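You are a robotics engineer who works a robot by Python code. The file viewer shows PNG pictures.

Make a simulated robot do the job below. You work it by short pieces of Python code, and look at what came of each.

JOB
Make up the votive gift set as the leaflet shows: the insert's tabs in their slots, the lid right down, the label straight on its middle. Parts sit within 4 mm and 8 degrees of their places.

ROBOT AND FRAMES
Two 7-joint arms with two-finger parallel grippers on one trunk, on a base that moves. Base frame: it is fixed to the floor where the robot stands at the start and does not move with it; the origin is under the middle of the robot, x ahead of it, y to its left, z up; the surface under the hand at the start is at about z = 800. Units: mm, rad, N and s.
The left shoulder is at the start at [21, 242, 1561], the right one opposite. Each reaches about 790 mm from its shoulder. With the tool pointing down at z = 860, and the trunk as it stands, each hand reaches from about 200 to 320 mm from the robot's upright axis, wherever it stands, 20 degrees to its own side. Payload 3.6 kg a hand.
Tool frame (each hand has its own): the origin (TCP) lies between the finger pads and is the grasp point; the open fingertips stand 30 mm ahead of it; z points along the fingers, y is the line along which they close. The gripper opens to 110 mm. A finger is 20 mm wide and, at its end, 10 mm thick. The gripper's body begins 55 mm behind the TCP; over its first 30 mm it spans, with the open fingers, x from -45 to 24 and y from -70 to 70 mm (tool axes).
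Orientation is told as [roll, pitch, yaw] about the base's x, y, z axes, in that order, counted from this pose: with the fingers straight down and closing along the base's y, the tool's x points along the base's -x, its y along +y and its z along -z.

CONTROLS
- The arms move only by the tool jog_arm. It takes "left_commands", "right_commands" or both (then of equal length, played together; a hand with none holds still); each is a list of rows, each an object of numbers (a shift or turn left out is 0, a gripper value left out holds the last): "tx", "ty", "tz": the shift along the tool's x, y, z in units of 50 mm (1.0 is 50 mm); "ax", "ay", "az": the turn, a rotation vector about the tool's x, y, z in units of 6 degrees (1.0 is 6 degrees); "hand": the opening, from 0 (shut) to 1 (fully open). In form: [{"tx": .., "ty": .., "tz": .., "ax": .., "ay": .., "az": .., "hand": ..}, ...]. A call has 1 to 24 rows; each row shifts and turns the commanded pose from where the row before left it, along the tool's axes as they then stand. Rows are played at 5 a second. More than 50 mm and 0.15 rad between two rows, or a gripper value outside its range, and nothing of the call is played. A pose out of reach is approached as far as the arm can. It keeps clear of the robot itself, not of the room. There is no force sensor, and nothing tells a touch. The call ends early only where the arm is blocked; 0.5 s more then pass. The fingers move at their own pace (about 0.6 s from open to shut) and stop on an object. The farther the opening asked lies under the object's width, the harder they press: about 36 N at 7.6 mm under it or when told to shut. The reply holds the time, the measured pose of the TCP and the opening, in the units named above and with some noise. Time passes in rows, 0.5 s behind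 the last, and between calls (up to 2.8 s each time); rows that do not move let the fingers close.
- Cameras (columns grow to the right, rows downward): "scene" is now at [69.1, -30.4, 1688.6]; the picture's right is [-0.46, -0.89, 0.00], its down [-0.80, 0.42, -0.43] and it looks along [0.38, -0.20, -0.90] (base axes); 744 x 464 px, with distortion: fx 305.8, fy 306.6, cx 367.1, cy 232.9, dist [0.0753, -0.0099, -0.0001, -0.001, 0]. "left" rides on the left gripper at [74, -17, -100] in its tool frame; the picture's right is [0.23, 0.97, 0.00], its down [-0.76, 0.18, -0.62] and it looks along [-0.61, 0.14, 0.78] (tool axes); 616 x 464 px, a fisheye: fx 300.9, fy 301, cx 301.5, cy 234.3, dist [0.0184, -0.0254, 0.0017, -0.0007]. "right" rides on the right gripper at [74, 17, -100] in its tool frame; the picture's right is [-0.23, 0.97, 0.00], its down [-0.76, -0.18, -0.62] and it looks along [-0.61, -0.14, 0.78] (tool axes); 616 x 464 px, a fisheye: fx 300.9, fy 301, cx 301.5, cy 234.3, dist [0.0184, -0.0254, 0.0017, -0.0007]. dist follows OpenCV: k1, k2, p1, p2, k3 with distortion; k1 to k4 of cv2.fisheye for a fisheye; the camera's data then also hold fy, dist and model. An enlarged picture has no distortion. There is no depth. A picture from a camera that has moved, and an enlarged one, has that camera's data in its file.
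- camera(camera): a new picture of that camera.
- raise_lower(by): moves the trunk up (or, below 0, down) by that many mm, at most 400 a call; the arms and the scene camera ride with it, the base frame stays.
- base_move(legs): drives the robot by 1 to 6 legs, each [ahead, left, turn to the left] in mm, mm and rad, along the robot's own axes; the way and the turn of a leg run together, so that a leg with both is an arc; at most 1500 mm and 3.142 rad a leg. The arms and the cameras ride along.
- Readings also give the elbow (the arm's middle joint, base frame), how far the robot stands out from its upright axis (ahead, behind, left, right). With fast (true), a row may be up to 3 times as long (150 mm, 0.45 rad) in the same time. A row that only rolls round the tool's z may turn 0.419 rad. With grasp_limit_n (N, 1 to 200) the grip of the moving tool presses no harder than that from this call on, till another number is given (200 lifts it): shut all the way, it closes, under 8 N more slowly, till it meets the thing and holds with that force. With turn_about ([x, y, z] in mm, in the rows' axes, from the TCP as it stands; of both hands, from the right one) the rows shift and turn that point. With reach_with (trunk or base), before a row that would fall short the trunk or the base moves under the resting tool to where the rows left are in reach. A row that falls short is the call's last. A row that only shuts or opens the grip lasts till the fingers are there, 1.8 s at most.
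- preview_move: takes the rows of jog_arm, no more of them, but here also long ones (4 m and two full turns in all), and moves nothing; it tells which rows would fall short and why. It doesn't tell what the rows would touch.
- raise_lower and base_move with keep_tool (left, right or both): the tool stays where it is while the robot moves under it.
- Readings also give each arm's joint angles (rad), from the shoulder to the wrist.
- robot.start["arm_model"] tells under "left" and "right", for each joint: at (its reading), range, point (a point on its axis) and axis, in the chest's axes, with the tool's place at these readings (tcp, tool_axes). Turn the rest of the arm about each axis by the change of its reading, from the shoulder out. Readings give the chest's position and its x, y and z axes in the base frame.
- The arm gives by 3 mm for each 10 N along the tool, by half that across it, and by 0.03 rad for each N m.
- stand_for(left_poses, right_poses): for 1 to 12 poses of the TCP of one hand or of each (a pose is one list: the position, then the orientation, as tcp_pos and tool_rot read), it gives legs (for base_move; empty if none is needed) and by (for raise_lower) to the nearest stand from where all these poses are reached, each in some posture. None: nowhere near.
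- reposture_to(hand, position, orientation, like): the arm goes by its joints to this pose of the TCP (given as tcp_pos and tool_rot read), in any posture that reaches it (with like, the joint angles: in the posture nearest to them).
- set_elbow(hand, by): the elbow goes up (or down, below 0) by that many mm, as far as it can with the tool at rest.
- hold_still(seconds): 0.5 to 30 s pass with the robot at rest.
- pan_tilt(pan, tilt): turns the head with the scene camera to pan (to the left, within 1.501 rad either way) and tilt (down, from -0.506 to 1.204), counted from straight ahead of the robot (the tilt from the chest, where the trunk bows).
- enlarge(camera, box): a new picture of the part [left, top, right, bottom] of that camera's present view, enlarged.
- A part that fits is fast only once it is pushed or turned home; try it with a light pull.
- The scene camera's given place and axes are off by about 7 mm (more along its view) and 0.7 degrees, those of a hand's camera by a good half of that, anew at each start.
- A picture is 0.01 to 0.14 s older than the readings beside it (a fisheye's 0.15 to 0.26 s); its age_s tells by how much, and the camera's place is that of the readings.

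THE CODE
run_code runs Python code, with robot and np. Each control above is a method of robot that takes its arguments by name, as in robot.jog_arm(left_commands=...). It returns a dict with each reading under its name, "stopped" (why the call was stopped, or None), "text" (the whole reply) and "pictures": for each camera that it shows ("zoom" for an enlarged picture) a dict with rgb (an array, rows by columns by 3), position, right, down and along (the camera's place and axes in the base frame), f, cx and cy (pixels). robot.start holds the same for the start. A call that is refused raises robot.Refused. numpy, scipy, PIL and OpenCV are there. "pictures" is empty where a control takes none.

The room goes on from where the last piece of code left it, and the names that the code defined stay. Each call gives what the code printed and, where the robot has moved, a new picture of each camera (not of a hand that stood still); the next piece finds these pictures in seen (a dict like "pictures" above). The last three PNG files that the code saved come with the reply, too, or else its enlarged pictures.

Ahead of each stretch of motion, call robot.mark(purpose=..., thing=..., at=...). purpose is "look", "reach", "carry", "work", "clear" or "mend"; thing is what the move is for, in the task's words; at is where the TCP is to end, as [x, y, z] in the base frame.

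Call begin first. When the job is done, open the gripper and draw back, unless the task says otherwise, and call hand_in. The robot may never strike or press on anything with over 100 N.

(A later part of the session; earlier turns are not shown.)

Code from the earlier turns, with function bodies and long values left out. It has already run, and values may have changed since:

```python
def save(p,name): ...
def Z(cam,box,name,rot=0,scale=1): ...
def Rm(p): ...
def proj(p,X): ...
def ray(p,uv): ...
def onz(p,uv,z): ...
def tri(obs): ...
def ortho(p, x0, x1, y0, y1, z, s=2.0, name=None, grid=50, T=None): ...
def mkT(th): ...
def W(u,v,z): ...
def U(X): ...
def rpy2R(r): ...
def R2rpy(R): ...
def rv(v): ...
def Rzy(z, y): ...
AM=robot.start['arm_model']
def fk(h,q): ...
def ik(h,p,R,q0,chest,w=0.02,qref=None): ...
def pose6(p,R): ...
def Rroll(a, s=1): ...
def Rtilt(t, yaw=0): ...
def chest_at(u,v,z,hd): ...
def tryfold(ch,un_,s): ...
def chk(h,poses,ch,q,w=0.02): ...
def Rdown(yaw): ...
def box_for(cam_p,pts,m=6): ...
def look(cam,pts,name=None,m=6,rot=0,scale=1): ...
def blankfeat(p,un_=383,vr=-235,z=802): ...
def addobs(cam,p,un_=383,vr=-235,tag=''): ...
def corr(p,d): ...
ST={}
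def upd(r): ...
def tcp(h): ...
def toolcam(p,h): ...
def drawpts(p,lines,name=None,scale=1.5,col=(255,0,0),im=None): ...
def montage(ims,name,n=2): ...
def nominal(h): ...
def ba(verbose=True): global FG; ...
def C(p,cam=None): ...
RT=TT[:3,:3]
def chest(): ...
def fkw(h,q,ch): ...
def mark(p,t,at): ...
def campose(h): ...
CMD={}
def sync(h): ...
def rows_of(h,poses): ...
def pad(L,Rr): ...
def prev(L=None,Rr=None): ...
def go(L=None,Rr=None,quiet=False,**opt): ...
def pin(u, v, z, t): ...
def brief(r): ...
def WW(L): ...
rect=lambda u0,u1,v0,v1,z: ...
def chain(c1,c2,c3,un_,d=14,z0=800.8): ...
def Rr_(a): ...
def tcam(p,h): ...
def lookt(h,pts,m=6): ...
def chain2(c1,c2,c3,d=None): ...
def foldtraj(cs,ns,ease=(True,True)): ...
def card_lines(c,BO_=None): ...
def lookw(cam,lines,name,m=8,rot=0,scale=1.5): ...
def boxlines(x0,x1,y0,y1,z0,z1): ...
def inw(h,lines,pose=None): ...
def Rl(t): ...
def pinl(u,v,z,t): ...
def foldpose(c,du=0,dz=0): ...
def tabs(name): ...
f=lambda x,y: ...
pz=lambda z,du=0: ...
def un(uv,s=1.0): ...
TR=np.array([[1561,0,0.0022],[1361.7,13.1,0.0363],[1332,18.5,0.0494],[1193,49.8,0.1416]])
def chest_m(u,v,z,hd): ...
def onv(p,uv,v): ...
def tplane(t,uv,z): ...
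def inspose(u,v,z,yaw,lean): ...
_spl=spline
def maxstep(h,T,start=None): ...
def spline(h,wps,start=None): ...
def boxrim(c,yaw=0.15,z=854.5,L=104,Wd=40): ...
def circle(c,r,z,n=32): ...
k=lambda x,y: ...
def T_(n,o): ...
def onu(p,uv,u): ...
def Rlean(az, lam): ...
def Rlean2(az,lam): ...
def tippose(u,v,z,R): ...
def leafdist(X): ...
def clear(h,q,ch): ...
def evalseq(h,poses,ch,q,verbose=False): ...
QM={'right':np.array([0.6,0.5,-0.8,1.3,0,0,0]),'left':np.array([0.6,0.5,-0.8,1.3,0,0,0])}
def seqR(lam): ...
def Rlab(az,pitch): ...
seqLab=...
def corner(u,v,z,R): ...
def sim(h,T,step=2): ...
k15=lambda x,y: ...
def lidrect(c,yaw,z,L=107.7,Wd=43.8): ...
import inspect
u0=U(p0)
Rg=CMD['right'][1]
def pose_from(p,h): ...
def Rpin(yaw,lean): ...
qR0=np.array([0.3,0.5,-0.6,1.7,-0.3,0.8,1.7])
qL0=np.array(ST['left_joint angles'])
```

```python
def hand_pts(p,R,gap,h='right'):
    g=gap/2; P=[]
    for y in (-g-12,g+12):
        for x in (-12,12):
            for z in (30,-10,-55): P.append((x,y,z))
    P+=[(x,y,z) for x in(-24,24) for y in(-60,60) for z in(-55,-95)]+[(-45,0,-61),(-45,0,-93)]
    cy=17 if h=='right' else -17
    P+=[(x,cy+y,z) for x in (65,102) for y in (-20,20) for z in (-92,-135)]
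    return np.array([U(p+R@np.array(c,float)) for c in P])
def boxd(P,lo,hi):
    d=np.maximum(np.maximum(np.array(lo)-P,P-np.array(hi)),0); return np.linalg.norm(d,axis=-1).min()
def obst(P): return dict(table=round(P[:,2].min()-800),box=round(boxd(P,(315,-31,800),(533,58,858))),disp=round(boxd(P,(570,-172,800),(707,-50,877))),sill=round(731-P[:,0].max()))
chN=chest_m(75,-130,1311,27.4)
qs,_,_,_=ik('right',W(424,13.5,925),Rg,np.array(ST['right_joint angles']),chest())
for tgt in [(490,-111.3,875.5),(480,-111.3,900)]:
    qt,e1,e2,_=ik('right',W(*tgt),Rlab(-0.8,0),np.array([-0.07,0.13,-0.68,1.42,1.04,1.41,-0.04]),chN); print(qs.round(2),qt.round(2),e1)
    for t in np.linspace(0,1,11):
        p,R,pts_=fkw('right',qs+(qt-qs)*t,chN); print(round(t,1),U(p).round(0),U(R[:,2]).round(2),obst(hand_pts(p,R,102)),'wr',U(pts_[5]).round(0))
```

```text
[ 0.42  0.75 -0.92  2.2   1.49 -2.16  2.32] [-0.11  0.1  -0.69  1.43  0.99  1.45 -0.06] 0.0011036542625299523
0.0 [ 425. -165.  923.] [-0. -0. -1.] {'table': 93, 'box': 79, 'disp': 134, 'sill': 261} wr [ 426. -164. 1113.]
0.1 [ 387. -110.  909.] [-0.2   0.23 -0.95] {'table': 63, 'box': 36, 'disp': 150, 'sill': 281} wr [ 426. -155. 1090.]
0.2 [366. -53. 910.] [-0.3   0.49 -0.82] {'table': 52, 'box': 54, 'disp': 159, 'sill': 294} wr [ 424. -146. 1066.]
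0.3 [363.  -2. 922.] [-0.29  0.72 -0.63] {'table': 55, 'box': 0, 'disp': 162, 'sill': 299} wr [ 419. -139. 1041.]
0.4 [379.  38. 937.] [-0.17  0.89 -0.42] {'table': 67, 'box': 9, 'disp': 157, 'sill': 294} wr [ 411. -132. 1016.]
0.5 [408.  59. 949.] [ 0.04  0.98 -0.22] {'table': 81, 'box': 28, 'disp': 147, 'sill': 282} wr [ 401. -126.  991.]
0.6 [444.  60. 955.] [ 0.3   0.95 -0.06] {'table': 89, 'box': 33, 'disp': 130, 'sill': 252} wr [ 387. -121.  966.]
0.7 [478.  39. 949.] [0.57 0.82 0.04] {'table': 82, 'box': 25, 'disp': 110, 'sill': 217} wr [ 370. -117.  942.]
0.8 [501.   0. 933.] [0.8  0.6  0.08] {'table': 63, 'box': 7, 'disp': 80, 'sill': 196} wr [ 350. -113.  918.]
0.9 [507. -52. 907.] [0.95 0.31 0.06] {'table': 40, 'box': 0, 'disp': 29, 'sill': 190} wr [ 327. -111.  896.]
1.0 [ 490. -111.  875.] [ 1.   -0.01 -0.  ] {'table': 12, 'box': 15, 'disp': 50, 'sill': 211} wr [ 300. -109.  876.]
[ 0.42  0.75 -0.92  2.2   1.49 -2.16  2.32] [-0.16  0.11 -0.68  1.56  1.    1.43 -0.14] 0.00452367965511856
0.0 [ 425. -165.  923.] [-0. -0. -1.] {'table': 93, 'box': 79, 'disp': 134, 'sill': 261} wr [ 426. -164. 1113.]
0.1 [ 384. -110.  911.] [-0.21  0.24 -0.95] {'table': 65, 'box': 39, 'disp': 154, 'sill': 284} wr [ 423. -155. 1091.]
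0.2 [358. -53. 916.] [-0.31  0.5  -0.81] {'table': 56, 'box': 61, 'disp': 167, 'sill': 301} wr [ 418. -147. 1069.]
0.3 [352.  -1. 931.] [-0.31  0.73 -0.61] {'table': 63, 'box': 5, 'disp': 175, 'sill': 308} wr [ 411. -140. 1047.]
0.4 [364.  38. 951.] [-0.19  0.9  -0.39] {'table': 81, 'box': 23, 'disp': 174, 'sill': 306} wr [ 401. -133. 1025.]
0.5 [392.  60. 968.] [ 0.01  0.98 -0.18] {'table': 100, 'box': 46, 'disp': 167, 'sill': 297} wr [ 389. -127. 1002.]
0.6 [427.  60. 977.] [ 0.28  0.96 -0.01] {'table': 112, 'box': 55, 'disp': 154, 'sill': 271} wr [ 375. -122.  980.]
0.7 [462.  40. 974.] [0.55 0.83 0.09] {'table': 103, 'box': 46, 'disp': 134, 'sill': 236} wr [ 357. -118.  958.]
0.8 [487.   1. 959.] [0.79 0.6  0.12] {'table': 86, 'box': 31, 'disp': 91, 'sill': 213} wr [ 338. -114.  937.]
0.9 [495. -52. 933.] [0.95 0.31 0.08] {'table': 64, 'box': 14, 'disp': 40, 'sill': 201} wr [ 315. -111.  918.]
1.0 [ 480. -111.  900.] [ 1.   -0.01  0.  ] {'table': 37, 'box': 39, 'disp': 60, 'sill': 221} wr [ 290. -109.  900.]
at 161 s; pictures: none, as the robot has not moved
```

```python
def Rlb(az,pitch): return Rlab(az,pitch)@rv([0,0,np.pi])
def simc(h,T,q,ch,step=2,gap=30):
    for i,(p,R,g_) in enumerate(T):
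        q,e1,e2,pts_=ik(h,p,R,q,ch)
        if i%step==0 or i==len(T)-1: print(i,U(p).round(0),q.round(2),'err %.1f'%max(e1,e2*100),'leaf %.0f'%clear(h,q,ch),'elb',U(pts_[3]).round(0),obst(hand_pts(p,R,g_ or gap,h)))
    return q
st=(W(424,-166.5,925),Rg)
T=spline('right',[(W(490,-125,905),Rlb(-0.8,15),30,14),(W(520,-111.3,875.5),Rlb(-0.8,0),26,4)],start=st)
q=simc('right',T,qs,chN)
T2=spline('right',[(W(550,-111.3,875.5),Rlb(-0.8,0),2,2),(W(480,-111.3,895),Rlb(10,3),2,4),(W(424,-70,900),Rlb(89.5,10),2,11),(W(424,-41,873),Rlb(89.5,10),2,3)],start=T[-1][:2])
q=simc('right',T2,q,chN)
```

```text
0 [ 424. -166.  925.] [ 0.42  0.75 -0.93  2.21  1.49 -2.17  2.33] err 0.0 leaf 207 elb [ 404. -453. 1088.] {'table': 95, 'box': 115, 'disp': 135, 'sill': 262}
2 [ 427. -165.  924.] [ 0.45  0.73 -0.98  2.21  1.49 -2.26  2.35] err 0.0 leaf 199 elb [ 409. -443. 1086.] {'table': 92, 'box': 113, 'disp': 131, 'sill': 263}
4 [ 431. -162.  924.] [ 0.51  0.68 -1.07  2.19  1.49 -2.41  2.39] err 0.0 leaf 188 elb [ 415. -425. 1083.] {'table': 89, 'box': 111, 'disp': 122, 'sill': 265}
6 [ 437. -158.  922.] [ 0.57  0.63 -1.19  2.16  1.5  -2.6   2.44] err 0.0 leaf 177 elb [ 422. -405. 1080.] {'table': 84, 'box': 109, 'disp': 110, 'sill': 267}
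8 [ 444. -153.  920.] [ 0.62  0.57 -1.34  2.12  1.54 -2.83  2.5 ] err 0.0 leaf 169 elb [ 427. -384. 1079.] {'table': 80, 'box': 100, 'disp': 98, 'sill': 254}
10 [ 452. -148.  918.] [ 0.91  0.52 -1.75  2.06  1.6  -2.83  2.6 ] err 0.1 leaf 165 elb [ 470. -343. 1117.] {'table': 76, 'box': 84, 'disp': 89, 'sill': 241}
12 [ 461. -142.  916.] [ 1.11  0.39 -2.09  2.    1.65 -2.83  2.67] err 0.0 leaf 165 elb [ 491. -292. 1149.] {'table': 74, 'box': 70, 'disp': 81, 'sill': 229}
14 [ 471. -136.  912.] [ 1.22  0.24 -2.33  1.93  1.68 -2.83  2.68] err 0.0 leaf 169 elb [ 492. -246. 1168.] {'table': 73, 'box': 64, 'disp': 75, 'sill': 220}
16 [ 481. -130.  909.] [ 1.26  0.12 -2.51  1.86  1.67 -2.83  2.65] err 0.0 leaf 173 elb [ 485. -214. 1175.] {'table': 70, 'box': 65, 'disp': 69, 'sill': 212}
18 [ 490. -125.  905.] [ 1.24  0.14 -2.54  1.82  1.53 -2.83  2.5 ] err 2.7 leaf 177 elb [ 483. -221. 1168.] {'table': 61, 'box': 69, 'disp': 58, 'sill': 205}
20 [ 504. -118.  893.] [ 1.17  0.13 -2.54  1.67  1.44 -2.83  2.46] err 6.9 leaf 164 elb [ 473. -222. 1149.] {'table': 40, 'box': 60, 'disp': 39, 'sill': 194}
22 [ 518. -112.  878.] [ 1.08  0.1  -2.54  1.48  1.35 -2.83  2.43] err 5.6 leaf 153 elb [ 456. -222. 1126.] {'table': 19, 'box': 41, 'disp': 23, 'sill': 183}
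23 [ 520. -111.  875.] [ 1.06  0.09 -2.54  1.44  1.34 -2.83  2.42] err 5.0 leaf 151 elb [ 452. -221. 1122.] {'table': 15, 'box': 38, 'disp': 20, 'sill': 181}
0 [ 528. -111.  875.] [ 1.06  0.09 -2.54  1.41  1.34 -2.83  2.42] err 2.3 leaf 149 elb [ 451. -222. 1121.] {'table': 15, 'box': 38, 'disp': 12, 'sill': 173}
2 [ 550. -111.  875.] [ 1.07  0.11 -2.54  1.36  1.2  -2.7   2.29] err 0.0 leaf 148 elb [ 455. -224. 1123.] {'table': 15, 'box': 38, 'disp': 0, 'sill': 151}
4 [ 529. -111.  882.] [ 1.08  0.12 -2.54  1.47  1.28 -2.83  2.4 ] err 2.0 leaf 158 elb [ 459. -228. 1126.] {'table': 23, 'box': 44, 'disp': 11, 'sill': 172}
6 [ 492. -111.  892.] [ 0.86  0.34 -2.19  1.6   0.73 -2.83  2.02] err 0.0 leaf 177 elb [ 444. -304. 1088.] {'table': 35, 'box': 57, 'disp': 48, 'sill': 208}
8 [ 473. -111.  896.] [ 0.9   0.35 -2.29  1.69  0.67 -2.81  2.  ] err 0.0 leaf 185 elb [ 451. -305. 1095.] {'table': 39, 'box': 65, 'disp': 66, 'sill': 225}
10 [ 461. -109.  897.] [ 1.01  0.32 -2.5   1.76  0.6  -2.73  2.01] err 0.0 leaf 195 elb [ 467. -289. 1115.] {'table': 41, 'box': 60, 'disp': 78, 'sill': 237}
12 [ 450. -104.  898.] [ 1.03  0.42 -2.54  1.82  0.02 -2.3   1.61] err 0.1 leaf 209 elb [ 478. -321. 1126.] {'table': 43, 'box': 52, 'disp': 91, 'sill': 250}
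14 [440. -99. 899.] [ 1.07  0.55 -2.54  1.85 -0.48 -1.87  1.35] err 0.0 leaf 223 elb [ 487. -357. 1143.] {'table': 45, 'box': 45, 'disp': 104, 'sill': 260}
16 [432. -91. 899.] [ 1.12  0.64 -2.54  1.83 -0.86 -1.51  1.27] err 0.0 leaf 227 elb [ 495. -379. 1162.] {'table': 48, 'box': 39, 'disp': 87, 'sill': 234}
18 [427. -83. 900.] [ 1.18  0.67 -2.54  1.79 -1.14 -1.27  1.32] err 0.0 leaf 225 elb [ 501. -384. 1176.] {'table': 49, 'box': 33, 'disp': 60, 'sill': 216}
20 [424. -75. 900.] [ 1.21  0.66 -2.54  1.75 -1.29 -1.16  1.39] err 0.0 leaf 219 elb [ 505. -379. 1183.] {'table': 50, 'box': 29, 'disp': 46, 'sill': 207}
22 [424. -63. 896.] [ 1.2   0.62 -2.52  1.72 -1.29 -1.15  1.41] err 0.0 leaf 208 elb [ 505. -369. 1179.] {'table': 46, 'box': 20, 'disp': 45, 'sill': 206}
24 [424. -45. 877.] [ 1.15  0.56 -2.49  1.62 -1.28 -1.15  1.43] err 0.0 leaf 189 elb [ 499. -351. 1163.] {'table': 28, 'box': 1, 'disp': 45, 'sill': 206}
25 [424. -41. 873.] [ 1.14  0.54 -2.48  1.6  -1.28 -1.15  1.44] err 0.0 leaf 186 elb [ 498. -347. 1159.] {'table': 23, 'box': 0, 'disp': 45, 'sill': 206}
at 161 s; pictures: none, as the robot has not moved
```

```python
for tgt,Rt in [((490,-115,890),Rlb(-0.8,3))]:
  for q0_ in ([-0.11,0.1,-0.69,1.43,-1.32,-1.45,0.77],[0.1,0.3,-1.0,1.5,-0.8,-1.9,1.0]):
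    qt,e1,e2,_=ik('right',W(*tgt),Rt,np.array(q0_),chN); print(qs.round(2),qt.round(2),e1)
    for t in np.linspace(0,1,11):
        p,R,pts_=fkw('right',qs+(qt-qs)*t,chN); print(round(t,1),U(p).round(0),U(R[:,2]).round(2),U(R[:,1]).round(2),obst(hand_pts(p,R,60)),'wr',U(pts_[5]).round(0),'el',U(pts_[3]).round(0))
    seq2=[('pre',W(510,-111.3,875.5),Rlb(-0.8,0)),('lab',W(550,-111.3,875.5),Rlb(-0.8,0)),('m0',W(490,-111.3,895),Rlb(15,3)),('m1',W(460,-105,900),Rlb(40,5)),('m2',W(435,-90,900),Rlb(65,8)),('put',W(424,-41,873),Rlb(89.5,10))]
    evalseq('right',seq2,chN,qt,True)
```

```text
[ 0.42  0.75 -0.92  2.2   1.49 -2.16  2.32] [-0.14  0.13 -0.68  1.56 -1.25 -1.41  0.65] 0.0051090474575990075
0.0 [ 425. -165.  923.] [-0. -0. -1.] [ 0.  1. -0.] {'table': 93, 'box': 98, 'disp': 134, 'sill': 261} wr [ 426. -164. 1113.] el [ 404. -452. 1087.]
0.1 [ 452. -151.  904.] [ 0.15  0.02 -0.99] [-0.05  1.    0.02] {'table': 72, 'box': 79, 'disp': 101, 'sill': 244} wr [ 423. -156. 1092.] el [ 389. -442. 1071.]
0.2 [ 478. -143.  889.] [ 0.31  0.03 -0.95] [-0.11  0.99 -0.01] {'table': 57, 'box': 69, 'disp': 68, 'sill': 228} wr [ 419. -148. 1070.] el [ 372. -433. 1056.]
0.3 [ 500. -139.  879.] [ 0.46  0.01 -0.89] [-0.17  0.98 -0.08] {'table': 44, 'box': 65, 'disp': 39, 'sill': 200} wr [ 413. -141. 1048.] el [ 354. -424. 1043.]
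0.4 [ 517. -139.  873.] [ 0.59 -0.02 -0.8 ] [-0.23  0.95 -0.19] {'table': 34, 'box': 65, 'disp': 17, 'sill': 177} wr [ 404. -135. 1026.] el [ 334. -415. 1031.]
0.5 [ 529. -141.  871.] [ 0.71 -0.06 -0.7 ] [-0.26  0.9  -0.34] {'table': 28, 'box': 62, 'disp': 3, 'sill': 162} wr [ 394. -129. 1003.] el [ 313. -407. 1021.]
0.6 [ 534. -142.  872.] [ 0.81 -0.09 -0.58] [-0.27  0.81 -0.52] {'table': 25, 'box': 53, 'disp': 7, 'sill': 155} wr [ 380. -124.  981.] el [ 291. -398. 1013.]
0.7 [ 533. -142.  875.] [ 0.89 -0.11 -0.44] [-0.26  0.68 -0.69] {'table': 26, 'box': 49, 'disp': 13, 'sill': 156} wr [ 364. -120.  959.] el [ 268. -389. 1007.]
0.8 [ 525. -138.  880.] [ 0.95 -0.11 -0.3 ] [-0.22  0.49 -0.84] {'table': 31, 'box': 48, 'disp': 22, 'sill': 165} wr [ 345. -117.  938.] el [ 245. -381. 1002.]
0.9 [ 511. -129.  886.] [ 0.98 -0.08 -0.17] [-0.15  0.26 -0.95] {'table': 32, 'box': 52, 'disp': 34, 'sill': 183} wr [ 324. -114.  918.] el [ 221. -372. 1000.]
1.0 [ 490. -115.  890.] [ 1.   -0.01 -0.05] [-0.05  0.   -1.  ] {'table': 33, 'box': 52, 'disp': 52, 'sill': 209} wr [ 300. -112.  900.] el [ 197. -363. 1000.]
pre      [-0.03  0.16 -0.77  1.41 -1.18 -1.51  0.79] err 0.0 clear 150 reach 495 elb [ 232. -356.  998.] wr [ 320. -109.  875.]
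lab      [ 0.09  0.22 -0.81  1.36 -1.07 -1.51  0.81] err 0.0 clear 148 reach 504 elb [ 270. -353. 1001.] wr [ 360. -109.  875.]
m0       [ 0.02  0.45 -1.02  1.68 -1.01 -1.45  0.72] err 0.0 clear 189 reach 445 elb [ 278. -425. 1018.] wr [ 307. -160.  905.]
m1       [ 0.11  0.72 -1.23  1.82 -1.14 -1.15  0.76] err 0.0 clear 211 reach 416 elb [ 329. -479. 1058.] wr [ 315. -227.  916.]
m2       [ 0.27  0.87 -1.37  1.84 -1.48 -0.75  0.91] err 0.0 clear 223 reach 411 elb [ 372. -496. 1093.] wr [ 356. -261.  926.]
put      [ 0.64  0.77 -1.69  1.6  -2.07 -0.6   1.51] err 0.0 clear 186 reach 460 elb [ 431. -439. 1104.] wr [ 422. -228.  906.]
[ 0.42  0.75 -0.92  2.2   1.49 -2.16  2.32] [ 0.1   0.33 -1.08  1.56 -0.75 -1.85  0.86] 0.0028304209980612475
0.0 [ 425. -165.  923.] [-0. -0. -1.] [ 0.  1. -0.] {'table': 93, 'box': 98, 'disp': 134, 'sill': 261} wr [ 426. -164. 1113.] el [ 404. -452. 1087.]
0.1 [ 448. -162.  902.] [ 0.14 -0.03 -0.99] [-0.08  1.   -0.04] {'table': 69, 'box': 90, 'disp': 107, 'sill': 247} wr [ 422. -157. 1090.] el [ 395. -445. 1076.]
0.2 [ 470. -161.  885.] [ 0.28 -0.06 -0.96] [-0.16  0.98 -0.11] {'table': 48, 'box': 88, 'disp': 80, 'sill': 235} wr [ 417. -150. 1067.] el [ 385. -437. 1066.]
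0.3 [ 488. -161.  872.] [ 0.42 -0.09 -0.9 ] [-0.23  0.95 -0.21] {'table': 32, 'box': 86, 'disp': 57, 'sill': 210} wr [ 409. -143. 1044.] el [ 374. -430. 1056.]
0.4 [ 503. -162.  864.] [ 0.55 -0.13 -0.83] [-0.3   0.89 -0.33] {'table': 19, 'box': 73, 'disp': 39, 'sill': 190} wr [ 399. -137. 1021.] el [ 362. -423. 1047.]
0.5 [ 514. -161.  860.] [ 0.66 -0.15 -0.73] [-0.34  0.81 -0.48] {'table': 12, 'box': 64, 'disp': 25, 'sill': 175} wr [ 387. -132.  998.] el [ 350. -416. 1038.]
0.6 [ 520. -158.  860.] [ 0.77 -0.17 -0.62] [-0.35  0.69 -0.63] {'table': 9, 'box': 61, 'disp': 13, 'sill': 167} wr [ 374. -127.  977.] el [ 338. -409. 1030.]
0.7 [ 521. -153.  864.] [ 0.86 -0.16 -0.48] [-0.33  0.55 -0.77] {'table': 12, 'box': 56, 'disp': 10, 'sill': 165} wr [ 358. -122.  956.] el [ 324. -402. 1023.]
0.8 [ 517. -144.  871.] [ 0.93 -0.13 -0.34] [-0.27  0.38 -0.89] {'table': 19, 'box': 56, 'disp': 24, 'sill': 172} wr [ 340. -118.  936.] el [ 310. -395. 1017.]
0.9 [ 507. -131.  880.] [ 0.98 -0.09 -0.2 ] [-0.18  0.19 -0.97] {'table': 29, 'box': 57, 'disp': 40, 'sill': 186} wr [ 321. -115.  917.] el [ 296. -388. 1012.]
1.0 [ 490. -115.  890.] [ 1.   -0.01 -0.05] [-0.05  0.   -1.  ] {'table': 33, 'box': 52, 'disp': 52, 'sill': 209} wr [ 300. -112.  900.] el [ 282. -381. 1007.]
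pre      [ 0.16  0.3  -1.09  1.41 -0.78 -1.83  0.95] err 0.0 clear 150 reach 495 elb [ 293. -365. 1007.] wr [ 320. -109.  875.]
lab      [ 0.23  0.32 -1.08  1.36 -0.75 -1.75  0.94] err 0.0 clear 148 reach 504 elb [ 316. -360. 1012.] wr [ 360. -109.  875.]
m0       [ 0.17  0.52 -1.24  1.68 -0.8  -1.66  0.84] err 0.0 clear 189 reach 445 elb [ 320. -422. 1028.] wr [ 307. -160.  905.]
m1       [ 0.25  0.75 -1.41  1.82 -1.03 -1.29  0.82] err 0.0 clear 211 reach 416 elb [ 357. -471. 1067.] wr [ 315. -227.  916.]
m2       [ 0.37  0.88 -1.49  1.84 -1.4  -0.83  0.92] err 0.0 clear 223 reach 411 elb [ 387. -490. 1100.] wr [ 355. -261.  926.]
put      [ 0.68  0.77 -1.74  1.6  -2.01 -0.62  1.49] err 0.0 clear 186 reach 460 elb [ 436. -436. 1107.] wr [ 422. -228.  906.]
at 161 s; pictures: none, as the robot has not moved
```

```python
for tgt,Rt,z0 in [((470,-115,910),Rlb(-0.8,6),965)]:
    qs,_,_,_=ik('right',W(424,13.5,z0),Rg,np.array(ST['right_joint angles']),chest())
    qt,e1,e2,_=ik('right',W(*tgt),Rt,np.array([-0.14,0.13,-0.68,1.56,-1.25,-1.41,0.65]),chN); print(qs.round(2),qt.round(2),e1)
    for t in np.linspace(0,1,6):
        p,R,pts_=fkw('right',qs+(qt-qs)*t,chN); print(round(t,1),U(p).round(0),obst(hand_pts(p,R,30)))
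mark('clear','lid',W(424,13.5,965))
T=[(W(u0[0],u0[1],869.5),Rg,None),(W(u0[0],u0[1],869.5),Rg,102)]
T2=spline('right',[(W(u0[0],u0[1],905),Rg,102,3),(W(424,13.5,965),Rg,30,3)],start=T[-1][:2])
r=go(None,T+T2)
```

```text
[ 0.56  0.8  -0.98  2.29  1.67 -2.23  2.47] [-0.21  0.13 -0.69  1.7  -1.19 -1.41  0.53] 0.00491836623576816
0.0 [ 425. -165.  963.] {'table': 133, 'box': 130, 'disp': 144, 'sill': 261}
0.2 [ 470. -129.  926.] {'table': 93, 'box': 79, 'disp': 79, 'sill': 235}
0.4 [ 505. -115.  905.] {'table': 70, 'box': 59, 'disp': 33, 'sill': 192}
0.6 [ 520. -119.  897.] {'table': 59, 'box': 60, 'disp': 24, 'sill': 172}
0.8 [ 508. -124.  901.] {'table': 56, 'box': 46, 'disp': 39, 'sill': 184}
1.0 [ 470. -115.  910.] {'table': 56, 'box': 59, 'disp': 73, 'sill': 228}
left [241.7 307.2 974.4] d [ 0.1 -0.2 -1.4] dR [ 0.    0.08 -0.06] gap 80.3 q [ 1.37  0.74 -1.91  2.36  1.56 -1.63  1.86] elb [ 126.  564. 1240.]
right [424.   13.8 965.1] d [-0.   0.3  0.1] dR [ 0.06 -0.    0.14] gap 77.4 q [ 0.5   0.78 -0.92  2.3   1.68 -2.29  2.48] elb [ 422. -272. 1102.]
chest [  95.2   60.3 1312.5] t 162.9
at 163 s; pictures: scene, right
```

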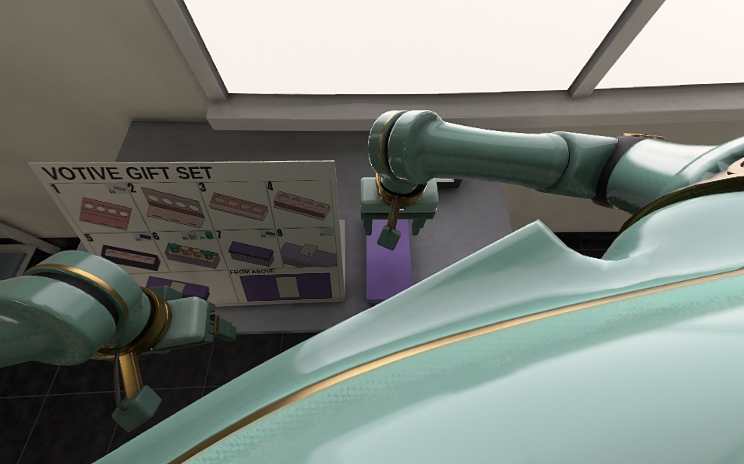

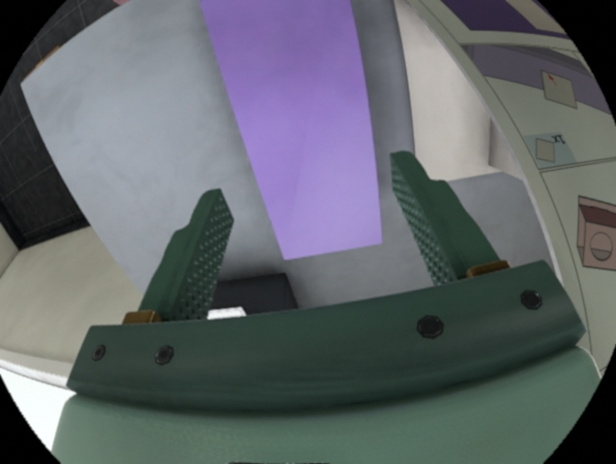

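```python
pLf=Z('scene',[225,225,345,310],'lf.png',scale=1.5)
def rectl(c,yaw,z,L_,W_): return boxrim(c,yaw,z,L_/2,W_/2)
lines=[rectl((424,13.5),-0.5,857,217.7,88.7)]
pLidR=lookw('right',[[W(533,-31,857),W(533,57,857),W(470,57,857),W(470,-31,857),W(533,-31,857)]],'lidR.png',m=12,scale=1.5)
pLidS=lookw('scene',[[W(380,-31,857),W(315,-30,857),W(315.5,58.8,857),W(380,58.2,857)]],'lidS.png',m=8,scale=1.3)
```

```text
at 165 s; pictures: lf.png, lidR.png, lidS.png
```

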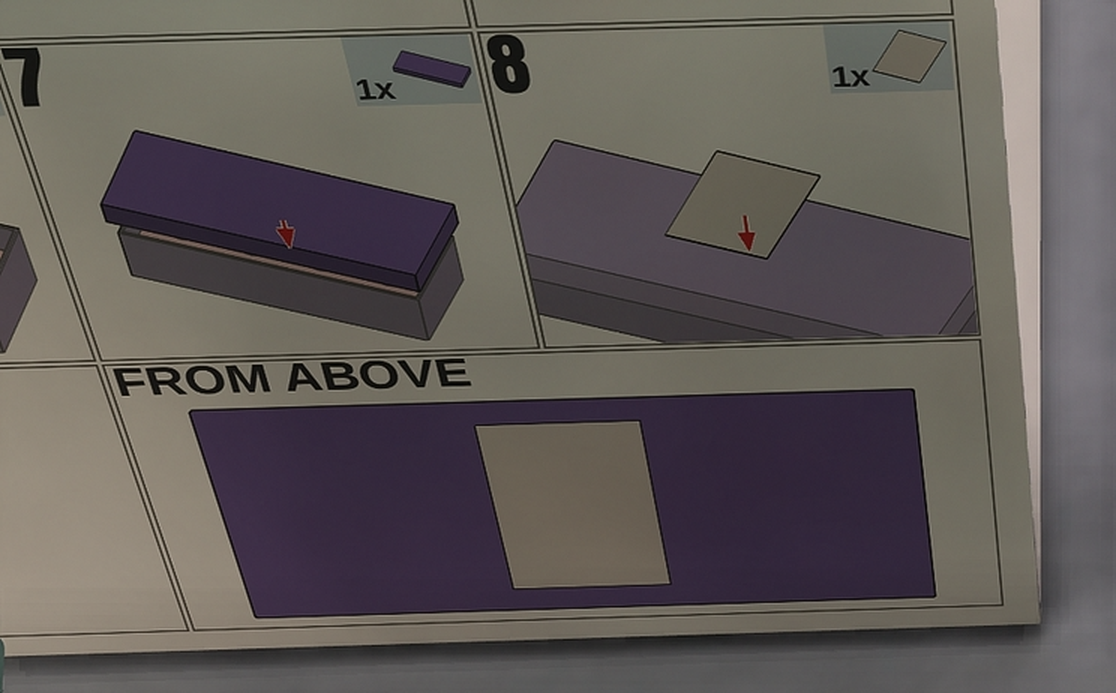

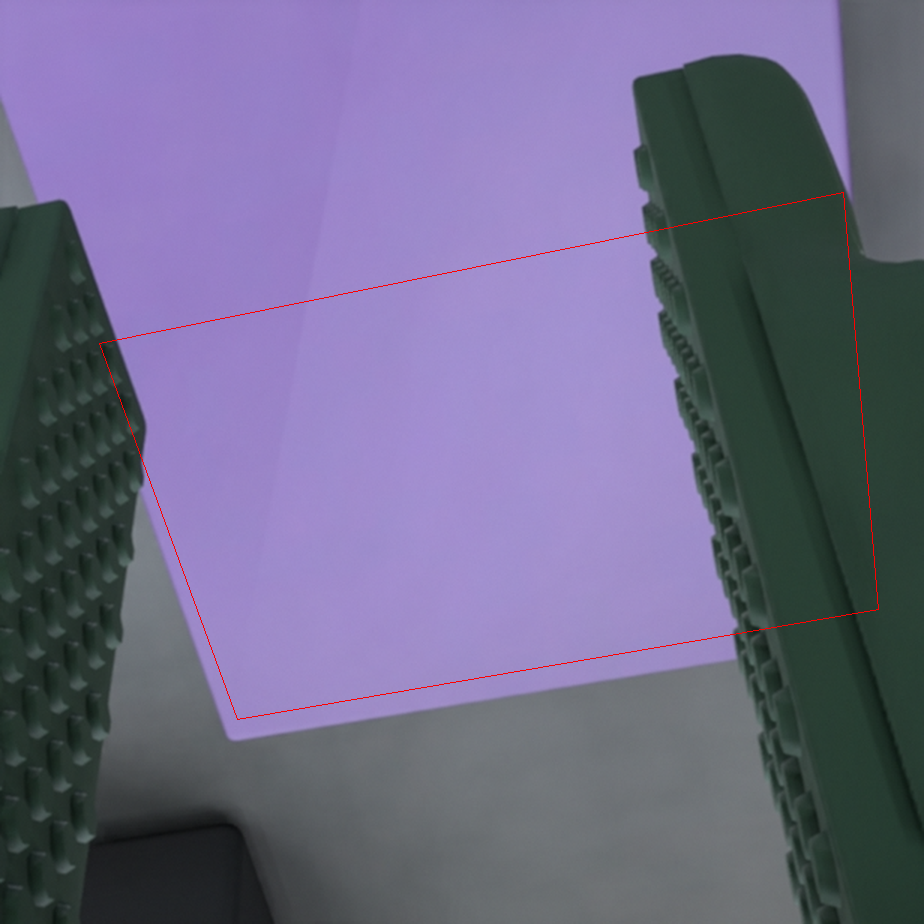

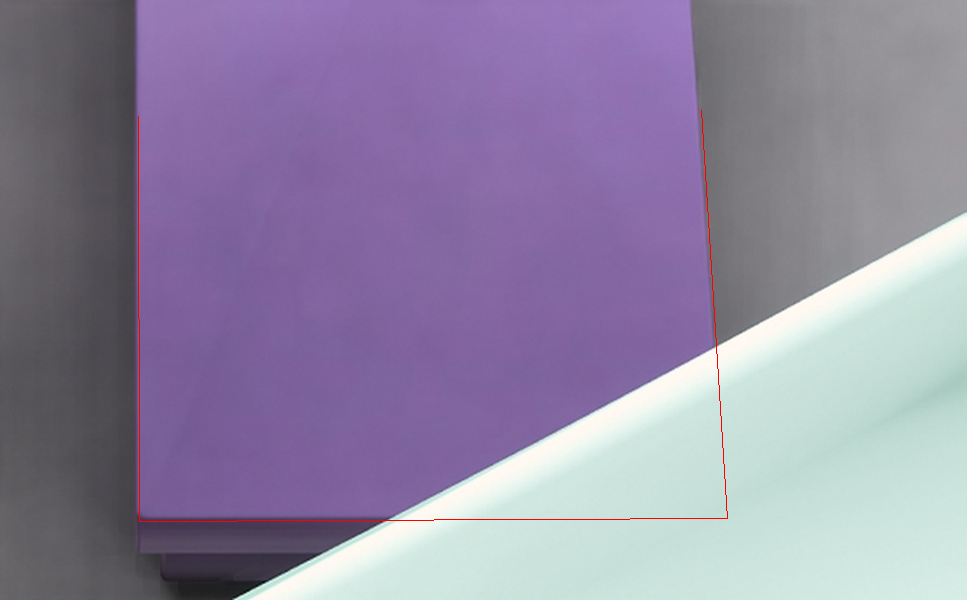

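```python
mark('reach','label',W(470,-115,910))
x_,y_,hd_=ST['robot x, y, heading']; cur=U([x_,y_,0]); print(cur, np.degrees(hd_)+19.4)
d=W(75,-130,0)-np.array([x_,y_,0]); ah=d[0]*np.cos(hd_)+d[1]*np.sin(hd_); lf=-d[0]*np.sin(hd_)+d[1]*np.cos(hd_); print(ah,lf)
r=upd(robot.base_move(legs=[[float(ah),float(lf),0.0]]))
sync('left'); sync('right'); brief(r)
x_,y_,hd_=ST['robot x, y, heading']; print(U([x_,y_,0]), np.degrees(hd_)+19.4)
```

```text
[75.248 52.156  0.   ] 27.36411335231844
-83.94724053775077 -161.65909760947955
left [240.1 126.1 975.3] d [ 0.2 -0.8  0.6] dR [ 0.04  0.02 -0.09] gap 80.3 q [ 1.37  0.74 -1.91  2.36  1.56 -1.63  1.86] elb [ 122.  381. 1237.]
right [ 421.  -166.3  964. ] d [ 0.5  0.9 -0.9] dR [-0.01  0.05  0.16] gap 30.3 q [ 0.51  0.78 -0.92  2.3   1.69 -2.29  2.48] elb [ 421. -453. 1104.]
chest [  92.1 -120.6 1310.5] t 166.7
[  73.527 -132.924    0.   ] 27.421409131831524
at 167 s; pictures: scene, right, left
```

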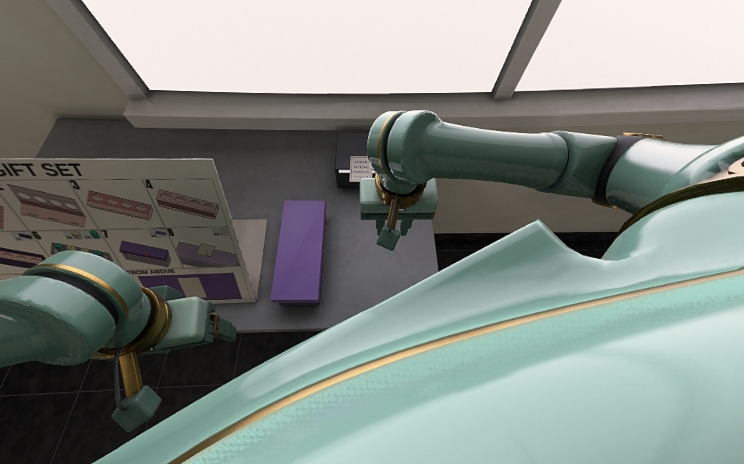

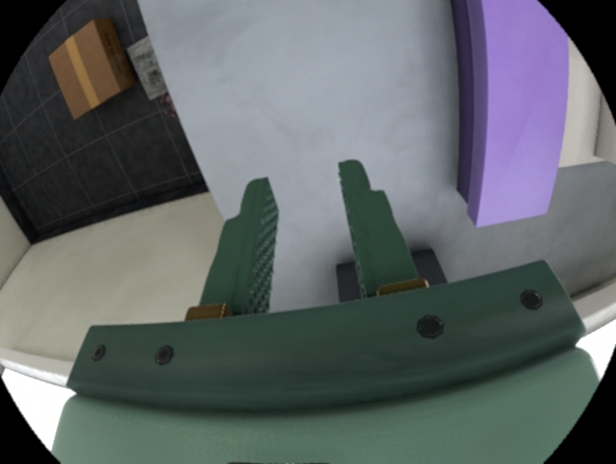

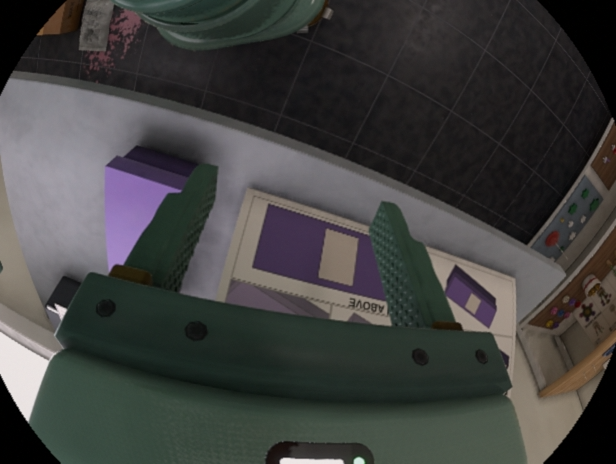

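```python
lines=[rectl((424,13.5),-0.5,857,217.7,88.7)]
pLidS=look('scene',[U(x) for x in lines[0]]+[(319,-26,800)],'lidS.png',m=6,scale=2)
pLidR=look('right',[(533,-31,857),(533,57,857),(400,57,857),(400,-27,800),(533,-27,800)],'lidR.png',m=12,scale=1.5)
print(pLidS['rgb'].shape,pLidR['rgb'].shape)
pLidL=look('left',[(315,-31,857),(315,57,857),(315,57,800),(315,-27,800),(400,-31,857)],'lidL.png',m=8,scale=1.5)
```

```text
(462, 744, 3) (616, 616, 3)
at 167 s; pictures: lidS.png, lidR.png, lidL.png
```

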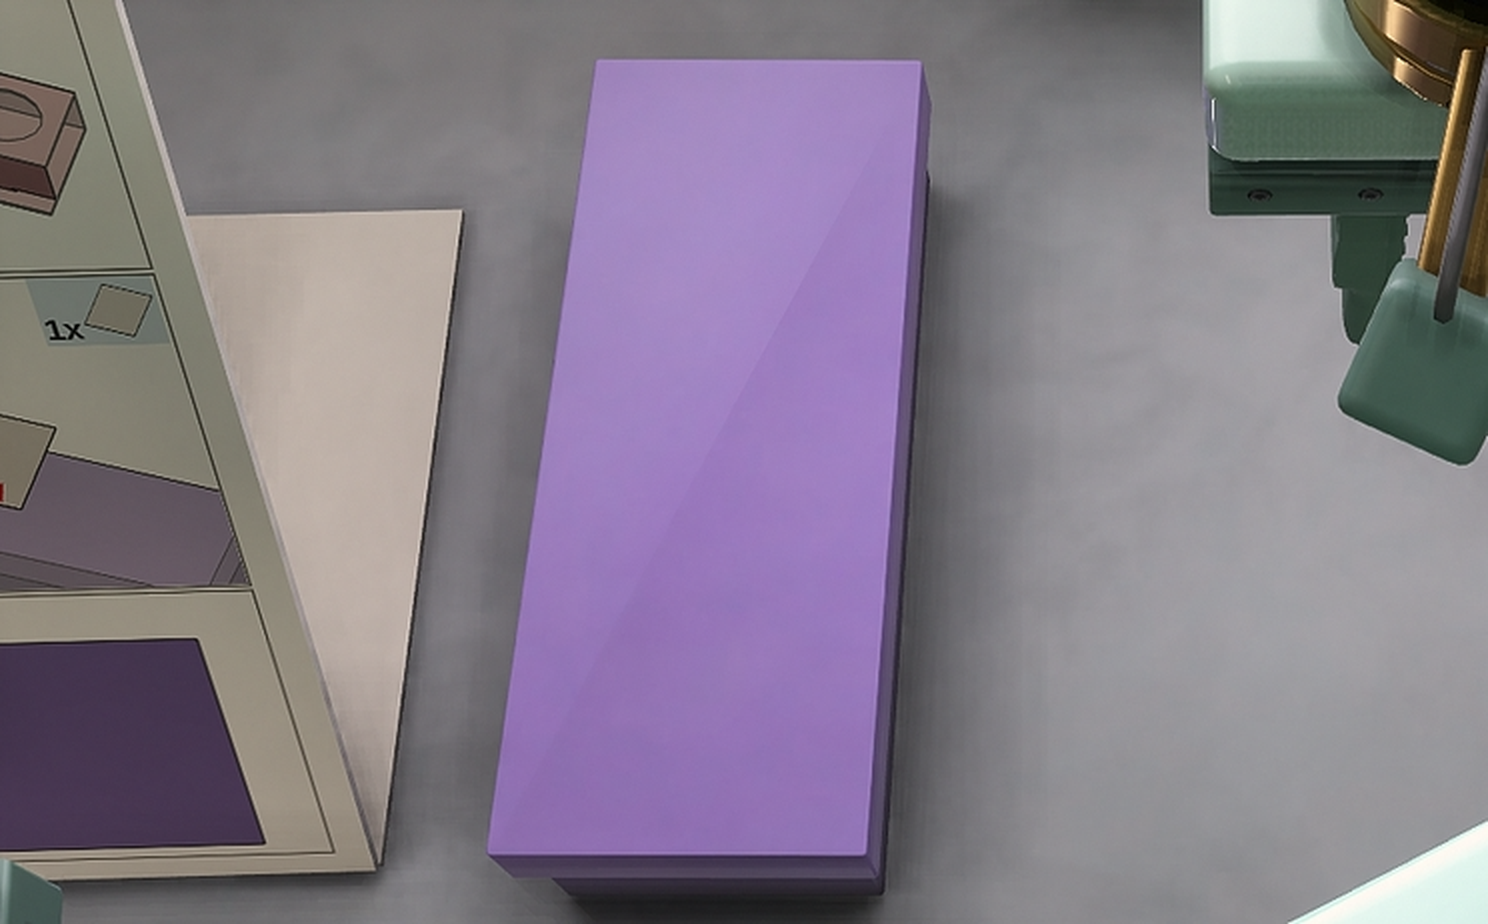

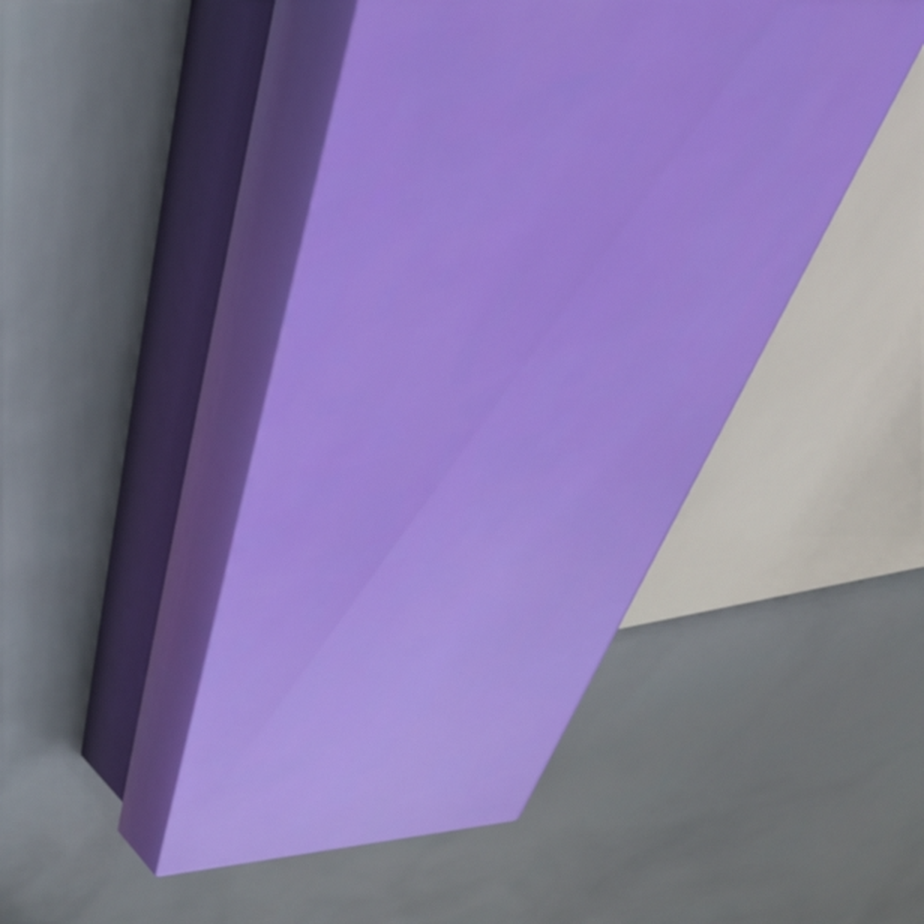

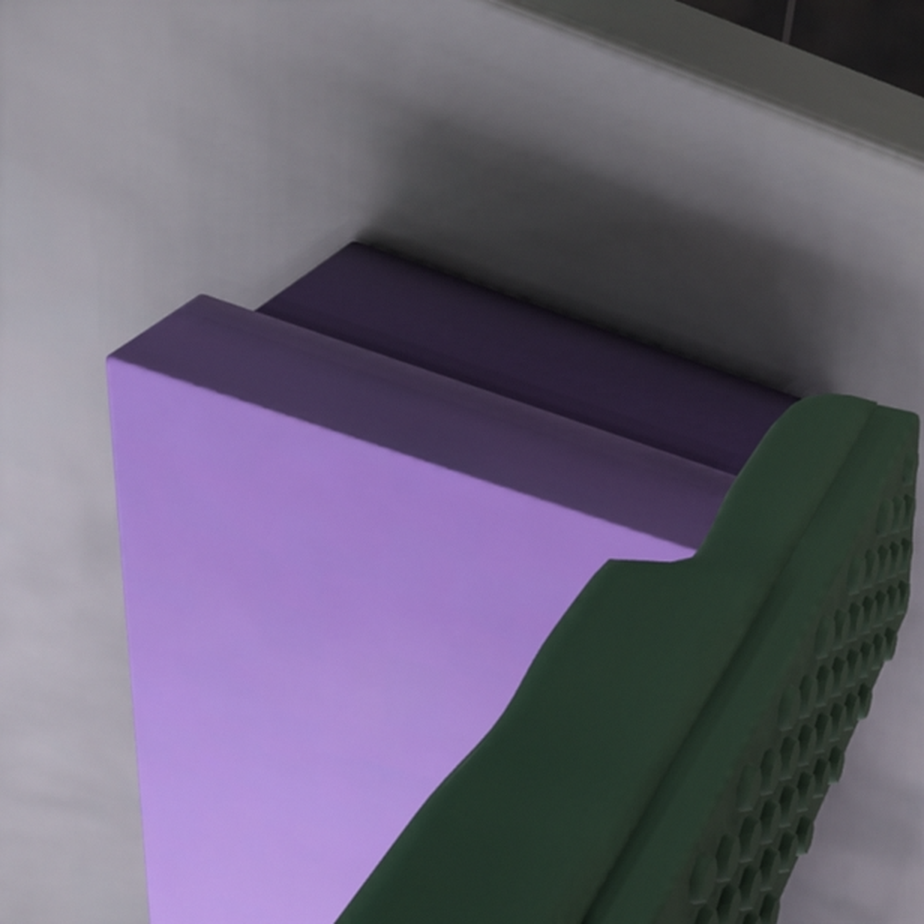

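```python
def px(x,y,s): return ((x+.5)/s-.5,(y+.5)/s-.5)
cS=C(pLidS); cR=C(pLidR); cLf=C(pLidL)
S4=[px(867,855,2),px(921,60,2),px(596,59,2),px(487,854,2)]
for z_ in (856,857,858):
    Pq=np.array([U(onz(cS,uv,z_)) for uv in S4]); print(z_,Pq[:,:2].round(1).tolist(),Pq.mean(0).round(1),np.linalg.norm(np.roll(Pq,-1,0)-Pq,axis=1).round(1))
for nm,obs in [('farR',[(cS,S4[1]),(cR,px(157,877,1.5))]),('farL',[(cS,S4[2]),(cR,px(519,821,1.5))]),('nearR',[(cS,S4[0]),(cLf,px(106,358,1.5))]),('box nearR',[(cS,px(885,894,2)),(cLf,px(355,241,1.5))])]:
    X,e=tri(obs); print(nm,U(X).round(1),e.round(1))
print('box farR',U(onz(cR,px(81,754,1.5),800)).round(1),'lid farR',U(onz(cR,px(157,877,1.5),857)).round(1),U(onz(cR,px(118,830,1.5),834.6)).round(1),'farL',U(onz(cR,px(519,821,1.5),857)).round(1))
print('box nearR',U(onz(cLf,px(355,241,1.5),800)).round(1),'lid',U(onz(cLf,px(106,358,1.5),857)).round(1),U(onz(cLf,px(201,293,1.5),834.6)).round(1))
```

```text
856 [[315.0, -29.5], [533.6, -31.3], [534.5, 57.4], [316.0, 59.7]] [424.8  14.1 856. ] [218.6  88.7 218.5  89.2]
857 [[314.7, -29.6], [533.0, -31.4], [533.9, 57.1], [315.8, 59.4]] [424.3  13.9 857. ] [218.2  88.6 218.1  89. ]
858 [[314.5, -29.8], [532.3, -31.6], [533.2, 56.8], [315.5, 59.1]] [423.9  13.6 858. ] [217.9  88.4 217.7  88.9]
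farR [532.9 -32.1 858.7] [1. 1.]
farL [533.7  56.3 859.2] [1.1 1.1]
nearR [315.6 -29.1 857.3] [1. 1.]
box nearR [320.  -25.3 797.2] [0.9 0.9]
box farR [529.1 -28.5 800. ] lid farR [535.5 -31.3 857. ] [534.8 -31.7 834.6] farL [537.1  58.7 857. ]
box nearR [319.3 -23.7 800. ] lid [316.8 -28.9 857. ] [316.4 -28.7 834.6]
at 167 s; pictures: none, as the robot has not moved
```

```python
LID=np.array([424.2,13.7,857.7]); LYAW=-0.55
tgt=W(470,-115,905); Rt=Rlb(-0.8,6)
qs=np.array(ST['right_joint angles']); ch=chest()
qt,e1,e2,_=ik('right',tgt,Rt,np.array([-0.14,0.13,-0.68,1.56,-1.25,-1.41,0.65]),ch); print(qt.round(2))
for t in np.linspace(0,1,6):
    p,R,pts_=fkw('right',qs+(qt-qs)*t,ch); print(round(t,1),U(p).round(0),obst(hand_pts(p,R,30)))
mark('reach','label',W(550,-111.3,875.5))
r=upd(robot.reposture_to(hand='right',position=[float(x) for x in tgt],orientation=[float(x) for x in R2rpy(Rt)],like=[float(x) for x in qt]))
CMD['right']=(tgt,Rt); brief(r)
```

```text
[-0.2   0.13 -0.69  1.68 -1.19 -1.41  0.54]
0.0 [ 420. -166.  964.] {'table': 134, 'box': 132, 'disp': 149, 'sill': 266}
0.2 [ 466. -135.  925.] {'table': 92, 'box': 84, 'disp': 84, 'sill': 239}
0.4 [ 502. -125.  901.] {'table': 67, 'box': 67, 'disp': 36, 'sill': 196}
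0.6 [ 518. -128.  892.] {'table': 54, 'box': 64, 'disp': 21, 'sill': 174}
0.8 [ 508. -130.  896.] {'table': 52, 'box': 48, 'disp': 39, 'sill': 185}
1.0 [ 470. -115.  905.] {'table': 51, 'box': 59, 'disp': 73, 'sill': 228}
left [238.1 126.5 976. ] d [-1.8 -0.4  1.3] dR [ 0.04  0.02 -0.09] gap 80.3 q [ 1.37  0.74 -1.91  2.36  1.56 -1.63  1.86] elb [ 122.  381. 1237.]
right [ 470.9 -115.2  904.8] d [ 0.9 -0.2 -0.2] dR [ 0.17 -0.17 -0.13] gap 30.3 q [-0.21  0.11 -0.67  1.68 -1.22 -1.39  0.55] elb [ 175. -369. 1003.]
chest [  91.8 -121.  1310.7] t 171.1
at 171 s; pictures: scene, right
```

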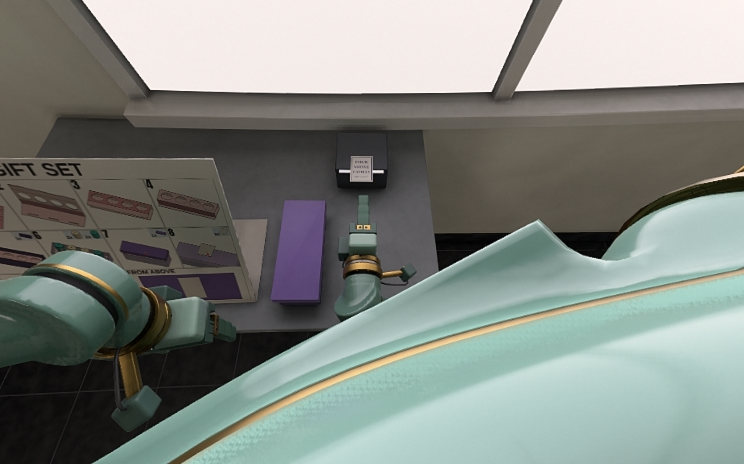

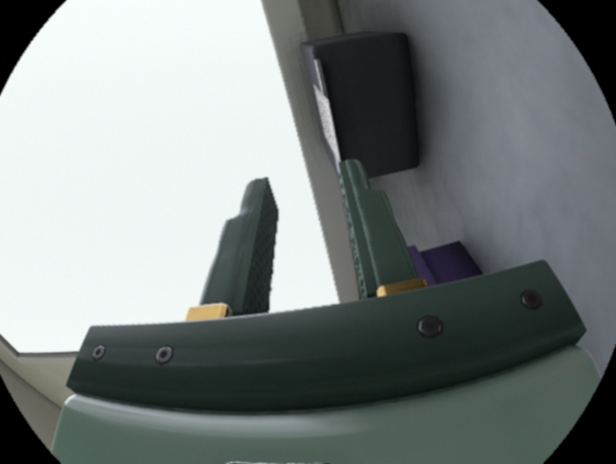

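```python
lab=[rectl((605,-111.3),-0.8,875.5,70,50)]
pLabS=look('scene',[U(x) for x in lab[0]]+[(500,-115,915)],'labS.png',m=6,scale=2)
pLabR=look('right',[U(x) for x in lab[0]],'labR.png',m=14,rot=-90,scale=1.6)
drawpts(C(pLabR),lab,None,1.6).rotate(-90,expand=True).save('labR2.png')
```

```text
at 171 s; pictures: labS.png, labR.png, labR2.png
```

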